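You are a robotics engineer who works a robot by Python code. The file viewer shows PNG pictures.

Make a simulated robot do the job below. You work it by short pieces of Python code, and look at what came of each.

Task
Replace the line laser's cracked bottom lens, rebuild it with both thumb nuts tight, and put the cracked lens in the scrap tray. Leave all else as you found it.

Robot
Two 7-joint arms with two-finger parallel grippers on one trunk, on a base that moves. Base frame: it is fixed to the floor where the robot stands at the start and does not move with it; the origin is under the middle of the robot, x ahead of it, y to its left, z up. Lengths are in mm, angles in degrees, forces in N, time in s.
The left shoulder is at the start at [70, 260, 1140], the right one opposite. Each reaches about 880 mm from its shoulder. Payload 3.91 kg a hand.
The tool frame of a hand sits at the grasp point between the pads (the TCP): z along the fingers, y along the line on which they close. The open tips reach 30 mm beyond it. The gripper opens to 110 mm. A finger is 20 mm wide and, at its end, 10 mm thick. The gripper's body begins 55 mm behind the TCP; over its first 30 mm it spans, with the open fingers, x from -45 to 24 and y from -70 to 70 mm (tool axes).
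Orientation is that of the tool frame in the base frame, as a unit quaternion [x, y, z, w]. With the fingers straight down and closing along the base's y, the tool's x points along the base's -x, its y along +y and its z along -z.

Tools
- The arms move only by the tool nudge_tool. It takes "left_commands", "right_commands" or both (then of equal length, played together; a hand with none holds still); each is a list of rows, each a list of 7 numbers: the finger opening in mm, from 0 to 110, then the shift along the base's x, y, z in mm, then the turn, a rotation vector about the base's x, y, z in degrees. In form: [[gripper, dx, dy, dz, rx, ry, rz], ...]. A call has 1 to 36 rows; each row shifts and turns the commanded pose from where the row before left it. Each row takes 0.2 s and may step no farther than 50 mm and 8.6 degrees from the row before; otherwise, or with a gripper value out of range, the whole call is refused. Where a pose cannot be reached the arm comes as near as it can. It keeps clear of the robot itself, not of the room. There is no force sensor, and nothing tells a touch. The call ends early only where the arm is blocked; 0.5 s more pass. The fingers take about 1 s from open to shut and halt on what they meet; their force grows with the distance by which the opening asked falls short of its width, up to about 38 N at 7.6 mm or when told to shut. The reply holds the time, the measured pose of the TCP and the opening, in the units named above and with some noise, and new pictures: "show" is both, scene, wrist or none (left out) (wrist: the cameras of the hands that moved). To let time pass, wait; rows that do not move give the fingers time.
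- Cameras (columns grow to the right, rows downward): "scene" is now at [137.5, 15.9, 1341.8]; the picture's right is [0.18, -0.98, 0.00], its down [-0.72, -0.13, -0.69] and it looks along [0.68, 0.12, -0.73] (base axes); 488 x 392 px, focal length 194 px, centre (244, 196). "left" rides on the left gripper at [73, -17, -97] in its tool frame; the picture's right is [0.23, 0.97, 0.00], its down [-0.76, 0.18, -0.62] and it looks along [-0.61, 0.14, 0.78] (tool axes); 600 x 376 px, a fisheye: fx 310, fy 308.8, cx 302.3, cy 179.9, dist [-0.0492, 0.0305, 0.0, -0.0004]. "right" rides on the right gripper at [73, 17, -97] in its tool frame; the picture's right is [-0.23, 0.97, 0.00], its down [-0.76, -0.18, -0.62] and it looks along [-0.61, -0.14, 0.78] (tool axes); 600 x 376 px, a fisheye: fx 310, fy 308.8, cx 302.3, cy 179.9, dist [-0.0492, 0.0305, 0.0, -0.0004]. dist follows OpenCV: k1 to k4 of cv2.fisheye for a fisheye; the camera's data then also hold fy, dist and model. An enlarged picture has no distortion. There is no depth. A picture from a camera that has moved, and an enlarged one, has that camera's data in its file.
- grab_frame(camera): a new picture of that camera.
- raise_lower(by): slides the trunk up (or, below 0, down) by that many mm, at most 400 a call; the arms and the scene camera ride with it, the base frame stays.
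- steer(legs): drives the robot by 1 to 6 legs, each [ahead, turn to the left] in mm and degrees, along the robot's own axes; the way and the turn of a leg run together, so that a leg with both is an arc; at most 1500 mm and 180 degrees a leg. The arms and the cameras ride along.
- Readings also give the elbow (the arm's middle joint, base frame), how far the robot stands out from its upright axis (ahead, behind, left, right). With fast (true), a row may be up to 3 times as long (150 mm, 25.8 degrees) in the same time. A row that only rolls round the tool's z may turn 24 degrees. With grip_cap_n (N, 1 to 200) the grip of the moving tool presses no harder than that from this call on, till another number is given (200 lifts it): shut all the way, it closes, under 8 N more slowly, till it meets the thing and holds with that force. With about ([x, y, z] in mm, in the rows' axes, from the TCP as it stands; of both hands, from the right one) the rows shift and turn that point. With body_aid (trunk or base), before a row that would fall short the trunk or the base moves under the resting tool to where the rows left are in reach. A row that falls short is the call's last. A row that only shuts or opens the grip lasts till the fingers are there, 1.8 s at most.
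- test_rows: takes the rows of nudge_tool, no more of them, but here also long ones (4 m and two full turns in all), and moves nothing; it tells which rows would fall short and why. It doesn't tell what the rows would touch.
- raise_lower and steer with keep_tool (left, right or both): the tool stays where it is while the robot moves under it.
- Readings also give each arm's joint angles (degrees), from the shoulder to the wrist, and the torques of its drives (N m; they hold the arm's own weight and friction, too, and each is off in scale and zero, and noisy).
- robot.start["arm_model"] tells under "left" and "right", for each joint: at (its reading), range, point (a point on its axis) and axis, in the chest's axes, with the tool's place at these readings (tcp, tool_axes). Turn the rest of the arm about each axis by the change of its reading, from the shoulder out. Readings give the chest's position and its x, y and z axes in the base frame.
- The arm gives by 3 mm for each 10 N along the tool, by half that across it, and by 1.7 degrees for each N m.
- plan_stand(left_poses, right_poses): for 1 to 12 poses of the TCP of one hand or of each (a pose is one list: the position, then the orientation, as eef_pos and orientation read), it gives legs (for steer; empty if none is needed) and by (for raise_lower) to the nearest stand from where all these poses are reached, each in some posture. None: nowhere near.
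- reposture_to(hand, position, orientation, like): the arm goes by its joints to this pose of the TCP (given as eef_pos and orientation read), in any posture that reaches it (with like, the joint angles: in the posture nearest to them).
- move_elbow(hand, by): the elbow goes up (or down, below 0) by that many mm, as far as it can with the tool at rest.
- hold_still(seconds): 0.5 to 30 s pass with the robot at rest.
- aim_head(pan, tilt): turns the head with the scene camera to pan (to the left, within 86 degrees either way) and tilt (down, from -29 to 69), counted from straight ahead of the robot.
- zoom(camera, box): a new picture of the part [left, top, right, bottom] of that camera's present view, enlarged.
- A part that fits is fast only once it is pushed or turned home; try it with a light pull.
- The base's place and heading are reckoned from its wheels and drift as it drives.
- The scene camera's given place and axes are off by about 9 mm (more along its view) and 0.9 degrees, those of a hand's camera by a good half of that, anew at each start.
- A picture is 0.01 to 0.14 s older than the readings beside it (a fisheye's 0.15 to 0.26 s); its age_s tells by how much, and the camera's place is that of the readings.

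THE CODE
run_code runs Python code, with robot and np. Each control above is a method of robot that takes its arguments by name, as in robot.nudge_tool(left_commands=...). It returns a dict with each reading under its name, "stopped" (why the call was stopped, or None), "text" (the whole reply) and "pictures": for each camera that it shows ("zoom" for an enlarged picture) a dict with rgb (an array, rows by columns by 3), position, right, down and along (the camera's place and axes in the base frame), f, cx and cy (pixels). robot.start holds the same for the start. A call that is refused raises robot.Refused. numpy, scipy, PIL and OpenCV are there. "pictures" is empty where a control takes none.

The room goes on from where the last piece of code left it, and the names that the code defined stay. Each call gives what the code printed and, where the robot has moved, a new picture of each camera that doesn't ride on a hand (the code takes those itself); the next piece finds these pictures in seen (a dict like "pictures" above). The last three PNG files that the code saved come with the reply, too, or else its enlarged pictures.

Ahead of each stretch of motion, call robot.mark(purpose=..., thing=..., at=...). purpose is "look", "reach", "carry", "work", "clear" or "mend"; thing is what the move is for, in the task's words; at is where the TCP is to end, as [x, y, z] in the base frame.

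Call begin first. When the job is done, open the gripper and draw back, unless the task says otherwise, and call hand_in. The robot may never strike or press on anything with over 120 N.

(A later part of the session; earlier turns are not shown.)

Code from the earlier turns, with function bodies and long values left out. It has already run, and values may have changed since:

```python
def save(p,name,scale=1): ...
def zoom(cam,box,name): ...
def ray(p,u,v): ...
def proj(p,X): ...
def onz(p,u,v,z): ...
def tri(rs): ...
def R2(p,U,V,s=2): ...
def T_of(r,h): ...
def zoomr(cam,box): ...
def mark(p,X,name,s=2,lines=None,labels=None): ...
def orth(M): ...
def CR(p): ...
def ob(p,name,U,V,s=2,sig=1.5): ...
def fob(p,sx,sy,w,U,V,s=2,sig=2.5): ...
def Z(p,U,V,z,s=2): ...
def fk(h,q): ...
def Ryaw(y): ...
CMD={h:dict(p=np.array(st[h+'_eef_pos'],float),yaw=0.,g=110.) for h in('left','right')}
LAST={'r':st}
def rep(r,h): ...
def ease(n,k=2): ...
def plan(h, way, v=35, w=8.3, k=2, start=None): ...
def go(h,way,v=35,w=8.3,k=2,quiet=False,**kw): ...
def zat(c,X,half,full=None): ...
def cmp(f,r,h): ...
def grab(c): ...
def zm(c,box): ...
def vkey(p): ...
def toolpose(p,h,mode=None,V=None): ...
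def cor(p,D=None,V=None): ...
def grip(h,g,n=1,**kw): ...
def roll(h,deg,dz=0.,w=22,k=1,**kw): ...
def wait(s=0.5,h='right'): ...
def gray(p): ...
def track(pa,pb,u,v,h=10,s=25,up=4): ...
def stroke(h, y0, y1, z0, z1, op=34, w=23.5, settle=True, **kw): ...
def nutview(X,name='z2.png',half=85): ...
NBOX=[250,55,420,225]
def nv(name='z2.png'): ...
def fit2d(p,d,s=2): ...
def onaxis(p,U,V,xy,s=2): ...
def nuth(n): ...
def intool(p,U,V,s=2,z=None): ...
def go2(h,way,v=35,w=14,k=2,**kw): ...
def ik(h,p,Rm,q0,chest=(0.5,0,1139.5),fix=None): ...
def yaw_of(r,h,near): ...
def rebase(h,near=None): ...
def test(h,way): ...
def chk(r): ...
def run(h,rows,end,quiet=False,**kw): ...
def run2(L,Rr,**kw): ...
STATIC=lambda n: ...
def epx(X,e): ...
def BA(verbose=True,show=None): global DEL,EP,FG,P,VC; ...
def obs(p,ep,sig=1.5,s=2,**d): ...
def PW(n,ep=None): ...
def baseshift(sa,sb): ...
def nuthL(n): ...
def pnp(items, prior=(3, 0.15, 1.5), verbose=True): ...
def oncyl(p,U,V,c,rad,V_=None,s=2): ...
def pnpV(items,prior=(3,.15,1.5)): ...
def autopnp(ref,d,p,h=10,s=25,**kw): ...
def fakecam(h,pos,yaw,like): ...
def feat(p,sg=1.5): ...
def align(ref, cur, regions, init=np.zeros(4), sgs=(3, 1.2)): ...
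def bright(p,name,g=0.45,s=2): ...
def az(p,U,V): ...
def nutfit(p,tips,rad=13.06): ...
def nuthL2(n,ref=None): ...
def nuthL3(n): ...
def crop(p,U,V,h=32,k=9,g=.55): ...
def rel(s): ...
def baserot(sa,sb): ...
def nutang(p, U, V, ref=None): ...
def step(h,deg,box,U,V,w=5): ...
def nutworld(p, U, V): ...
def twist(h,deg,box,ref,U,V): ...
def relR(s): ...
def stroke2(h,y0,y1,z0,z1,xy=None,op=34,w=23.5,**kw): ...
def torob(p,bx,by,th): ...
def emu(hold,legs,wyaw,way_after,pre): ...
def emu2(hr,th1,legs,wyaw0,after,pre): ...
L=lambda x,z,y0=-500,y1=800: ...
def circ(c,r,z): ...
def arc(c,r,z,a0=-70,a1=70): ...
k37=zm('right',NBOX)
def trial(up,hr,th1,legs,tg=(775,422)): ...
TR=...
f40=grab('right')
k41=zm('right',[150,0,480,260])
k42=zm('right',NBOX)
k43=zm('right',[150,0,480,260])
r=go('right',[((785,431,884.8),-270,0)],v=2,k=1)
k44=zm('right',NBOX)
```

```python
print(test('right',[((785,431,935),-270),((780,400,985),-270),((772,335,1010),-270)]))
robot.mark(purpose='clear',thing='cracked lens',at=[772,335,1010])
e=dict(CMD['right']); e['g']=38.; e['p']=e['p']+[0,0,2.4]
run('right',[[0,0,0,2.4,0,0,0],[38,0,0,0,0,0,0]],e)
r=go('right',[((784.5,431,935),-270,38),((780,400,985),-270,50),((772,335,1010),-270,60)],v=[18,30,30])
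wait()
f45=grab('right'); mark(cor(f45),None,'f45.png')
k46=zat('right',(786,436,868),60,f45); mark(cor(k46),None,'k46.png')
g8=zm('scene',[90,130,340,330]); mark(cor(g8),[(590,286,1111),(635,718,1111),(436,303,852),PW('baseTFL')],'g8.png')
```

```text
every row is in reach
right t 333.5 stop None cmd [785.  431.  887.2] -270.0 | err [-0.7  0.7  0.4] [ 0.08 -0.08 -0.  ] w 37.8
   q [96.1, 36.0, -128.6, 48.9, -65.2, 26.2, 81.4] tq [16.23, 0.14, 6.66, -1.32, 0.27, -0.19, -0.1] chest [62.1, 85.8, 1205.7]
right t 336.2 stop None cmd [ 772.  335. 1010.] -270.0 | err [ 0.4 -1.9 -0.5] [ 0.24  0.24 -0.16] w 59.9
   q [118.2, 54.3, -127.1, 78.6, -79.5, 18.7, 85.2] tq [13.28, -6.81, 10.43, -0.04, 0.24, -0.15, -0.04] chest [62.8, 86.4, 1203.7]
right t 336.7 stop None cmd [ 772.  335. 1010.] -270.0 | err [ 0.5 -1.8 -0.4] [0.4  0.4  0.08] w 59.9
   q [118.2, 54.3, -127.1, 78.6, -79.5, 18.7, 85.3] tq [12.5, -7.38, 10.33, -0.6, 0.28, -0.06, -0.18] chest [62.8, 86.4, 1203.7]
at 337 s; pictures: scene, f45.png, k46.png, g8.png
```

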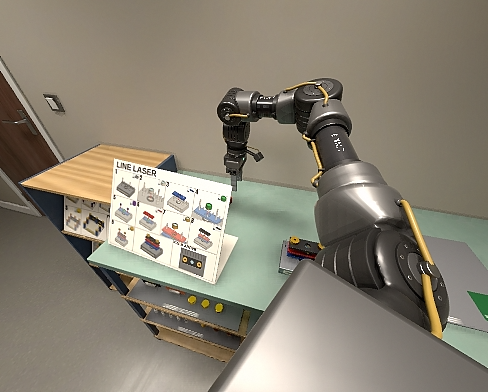

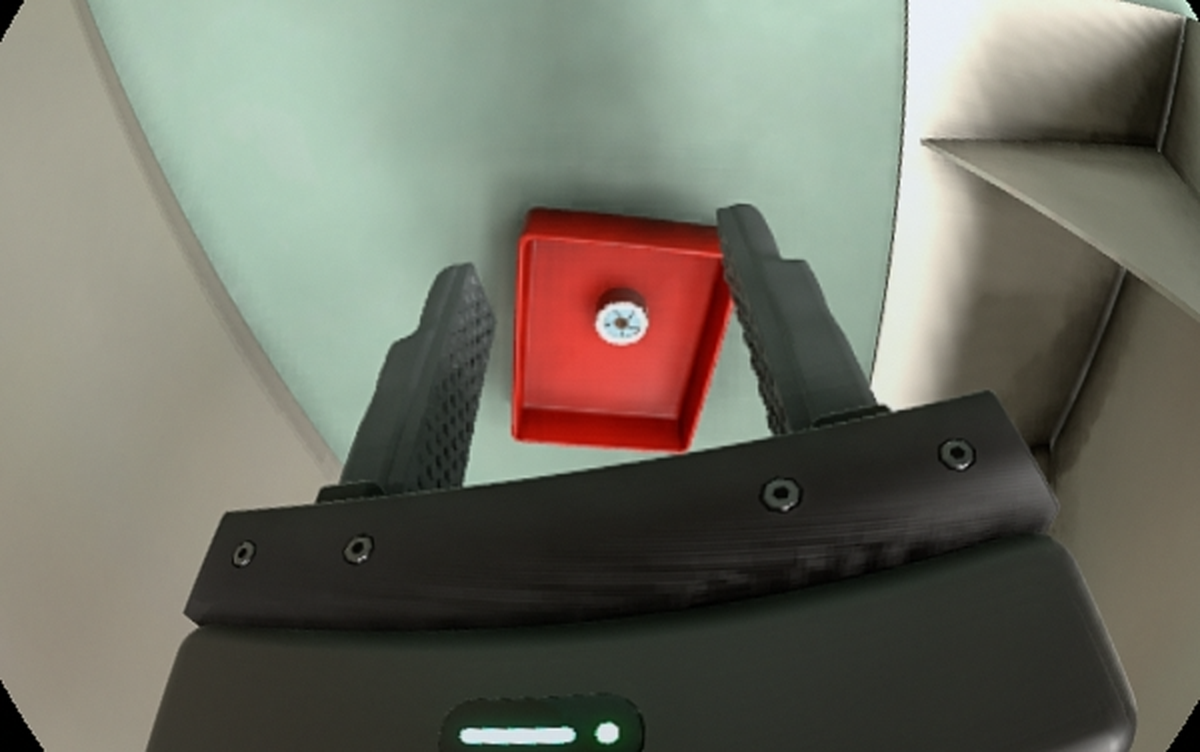

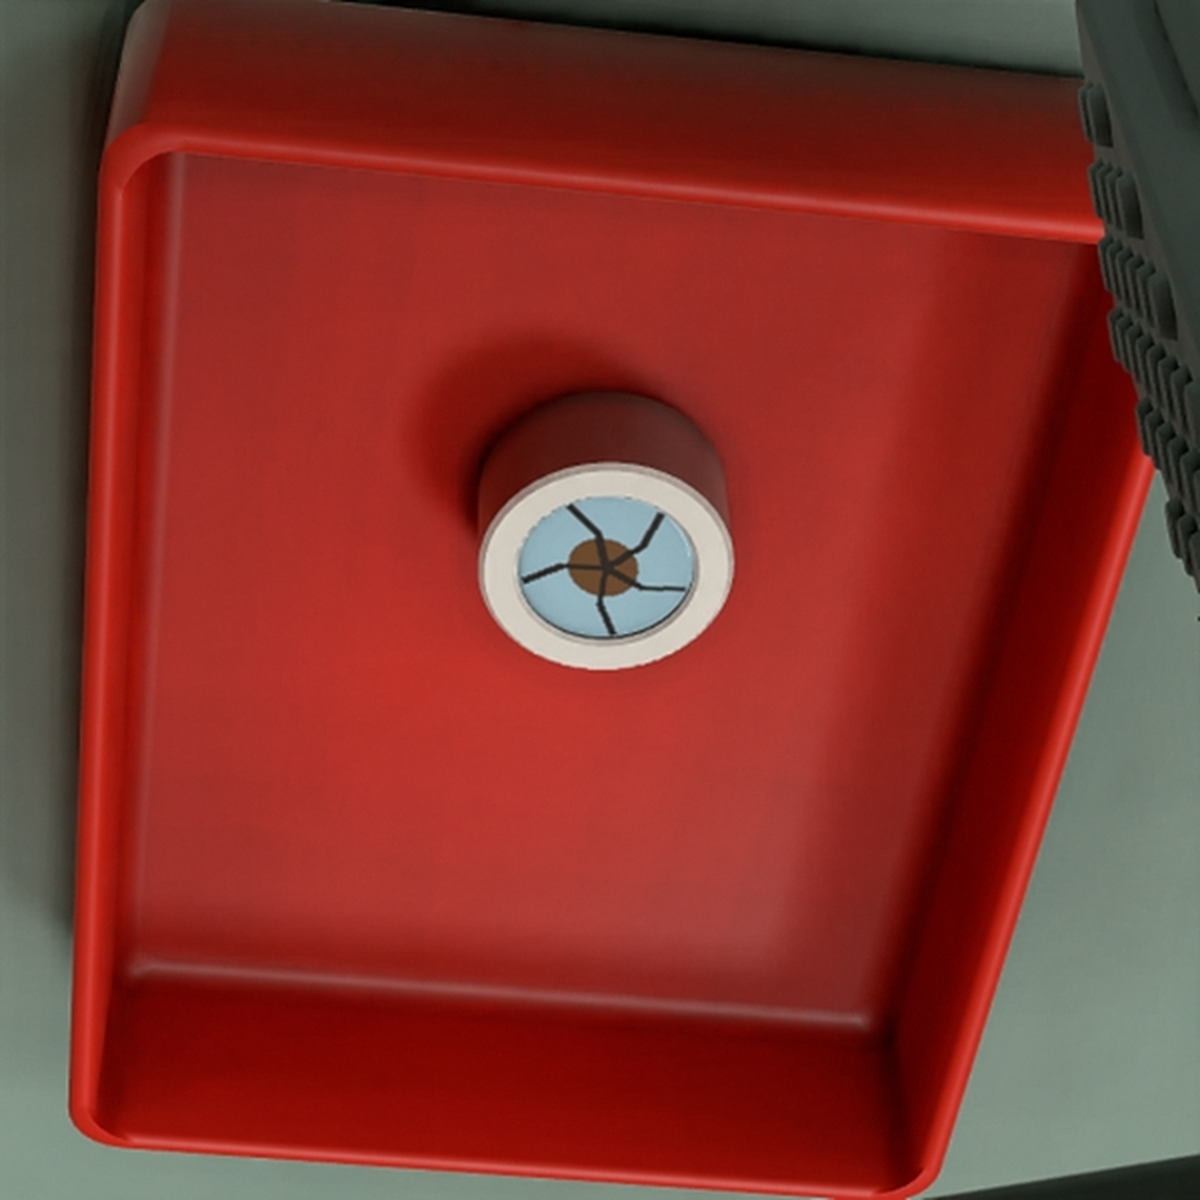

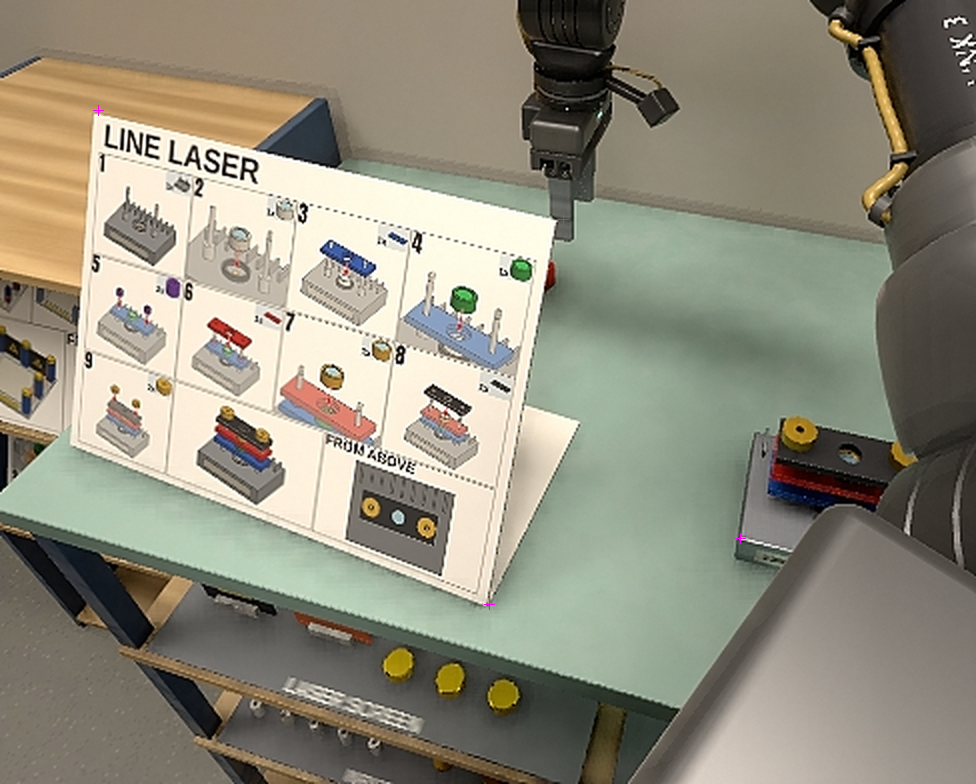

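```python
g9=zat('scene',(577,60,930),28); mark(cor(g9),[np.r_[PW('postL')[:2],960],np.r_[PW('postR')[:2],960],PW('nhole'),PW('baseTFL')],'g9.png')
# stored pictures that show the tray's front wall
c=[]
for n,p in list(globals().items()):
    if isinstance(p,dict) and 'rgb' in p and 'cam' in p:
        try:
            q=cor(p); X=np.array([(742,450,868.)]); d=X[0]-q['position']
            if d@q['along']<=0 or d@np.array([0.94,-0.34,0])<=0: continue
            u,v=proj(q,X)[0]; H,W=p['rgb'].shape[:2]
            if 0<u<W and 0<v<H:
                a=p['rgb'][max(int(v)-8,0):int(v)+8,max(int(u)-8,0):int(u)+8].astype(float)
                if (a[...,0]>1.8*a[...,1]).mean()>0.2: c.append((round(p['f']/np.linalg.norm(d),2),n))
        except Exception as e: pass
print(sorted(c)[::-1][:6])
if c: mark(cor(globals()[max(c)[1]]),None,'label.png')
print(LAST['r']['text'])
```

```text
[(np.float64(1.04), 'e8'), (np.float64(0.81), 'T_r'), (np.float64(0.6), 'f7'), (np.float64(0.57), 'f3'), (np.float64(0.56), 'f4'), (np.float64(0.22), 'g5')]
t: 336.7
left_eef_pos: [30.7, 516.1, 1121.3]
left_orientation: [0.952, 0.305, 0.0, 0.002]
left_gripper_width: 35.6
left_joint angles: [142.0, 32.1, -118.3, 135.6, -60.0, 31.5, -17.8]
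left_joint torques: [13.35, -3.65, 5.25, -3.79, 0.1, -0.01, -0.09]
left_elbow: [-207.6, 535.7, 1459.3]
right_eef_pos: [772.5, 333.2, 1009.6]
right_orientation: [0.708, -0.707, -0.005, 0.0]
right_gripper_width: 59.9
right_joint angles: [118.2, 54.3, -127.1, 78.6, -79.5, 18.7, 85.3]
right_joint torques: [12.5, -7.38, 10.33, -0.6, 0.28, -0.06, -0.18]
right_elbow: [686.0, 113.3, 1300.0]
trunk travel left (down, up): [-716.0, 224.0]
robot x, y, heading: [60.5, 87.6, 64.3]
stands out: [579.0, 284.0, 514.0, 630.0]
chest position: [62.8, 86.4, 1203.7]
chest axes: [[0.4322, 0.9018, -0.0002], [-0.9018, 0.4322, 0.0001], [0.0002, 0.0001, 1.0]]
head pan, tilt: [-49.9, 38.1]
at 337 s; pictures: g9.png, label.png
```

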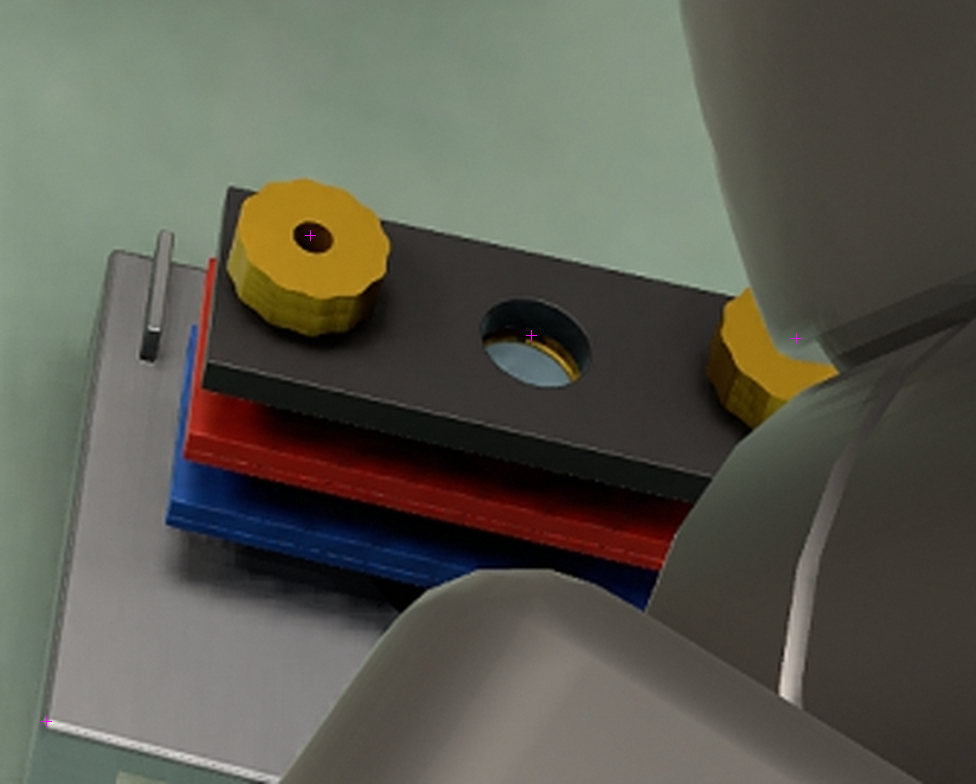

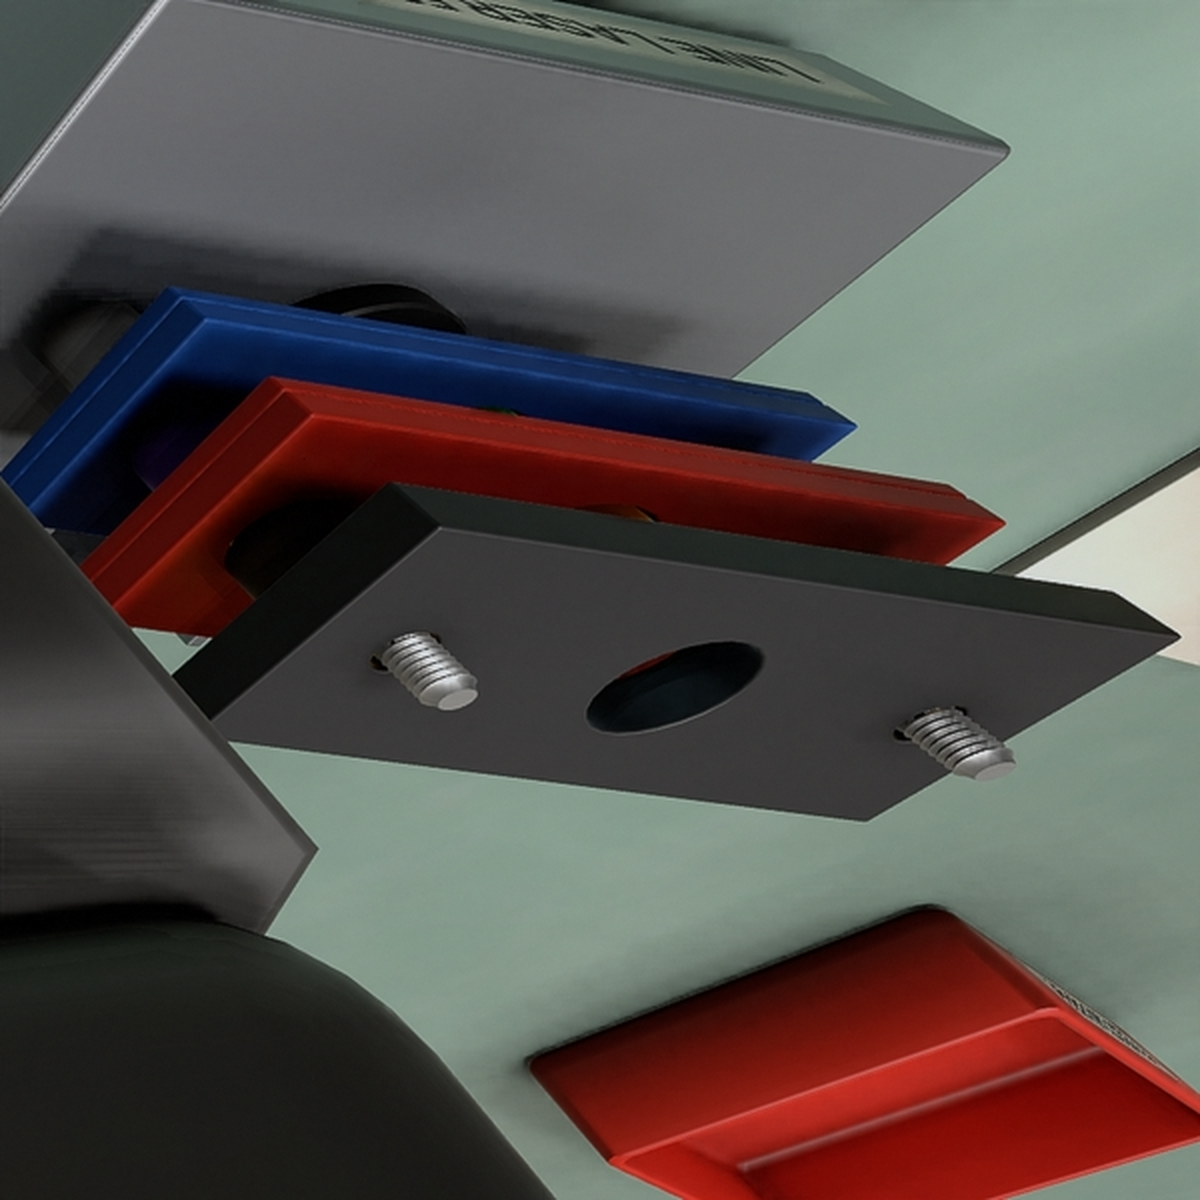

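Request:
hand_in()

```text
Handed in.
```

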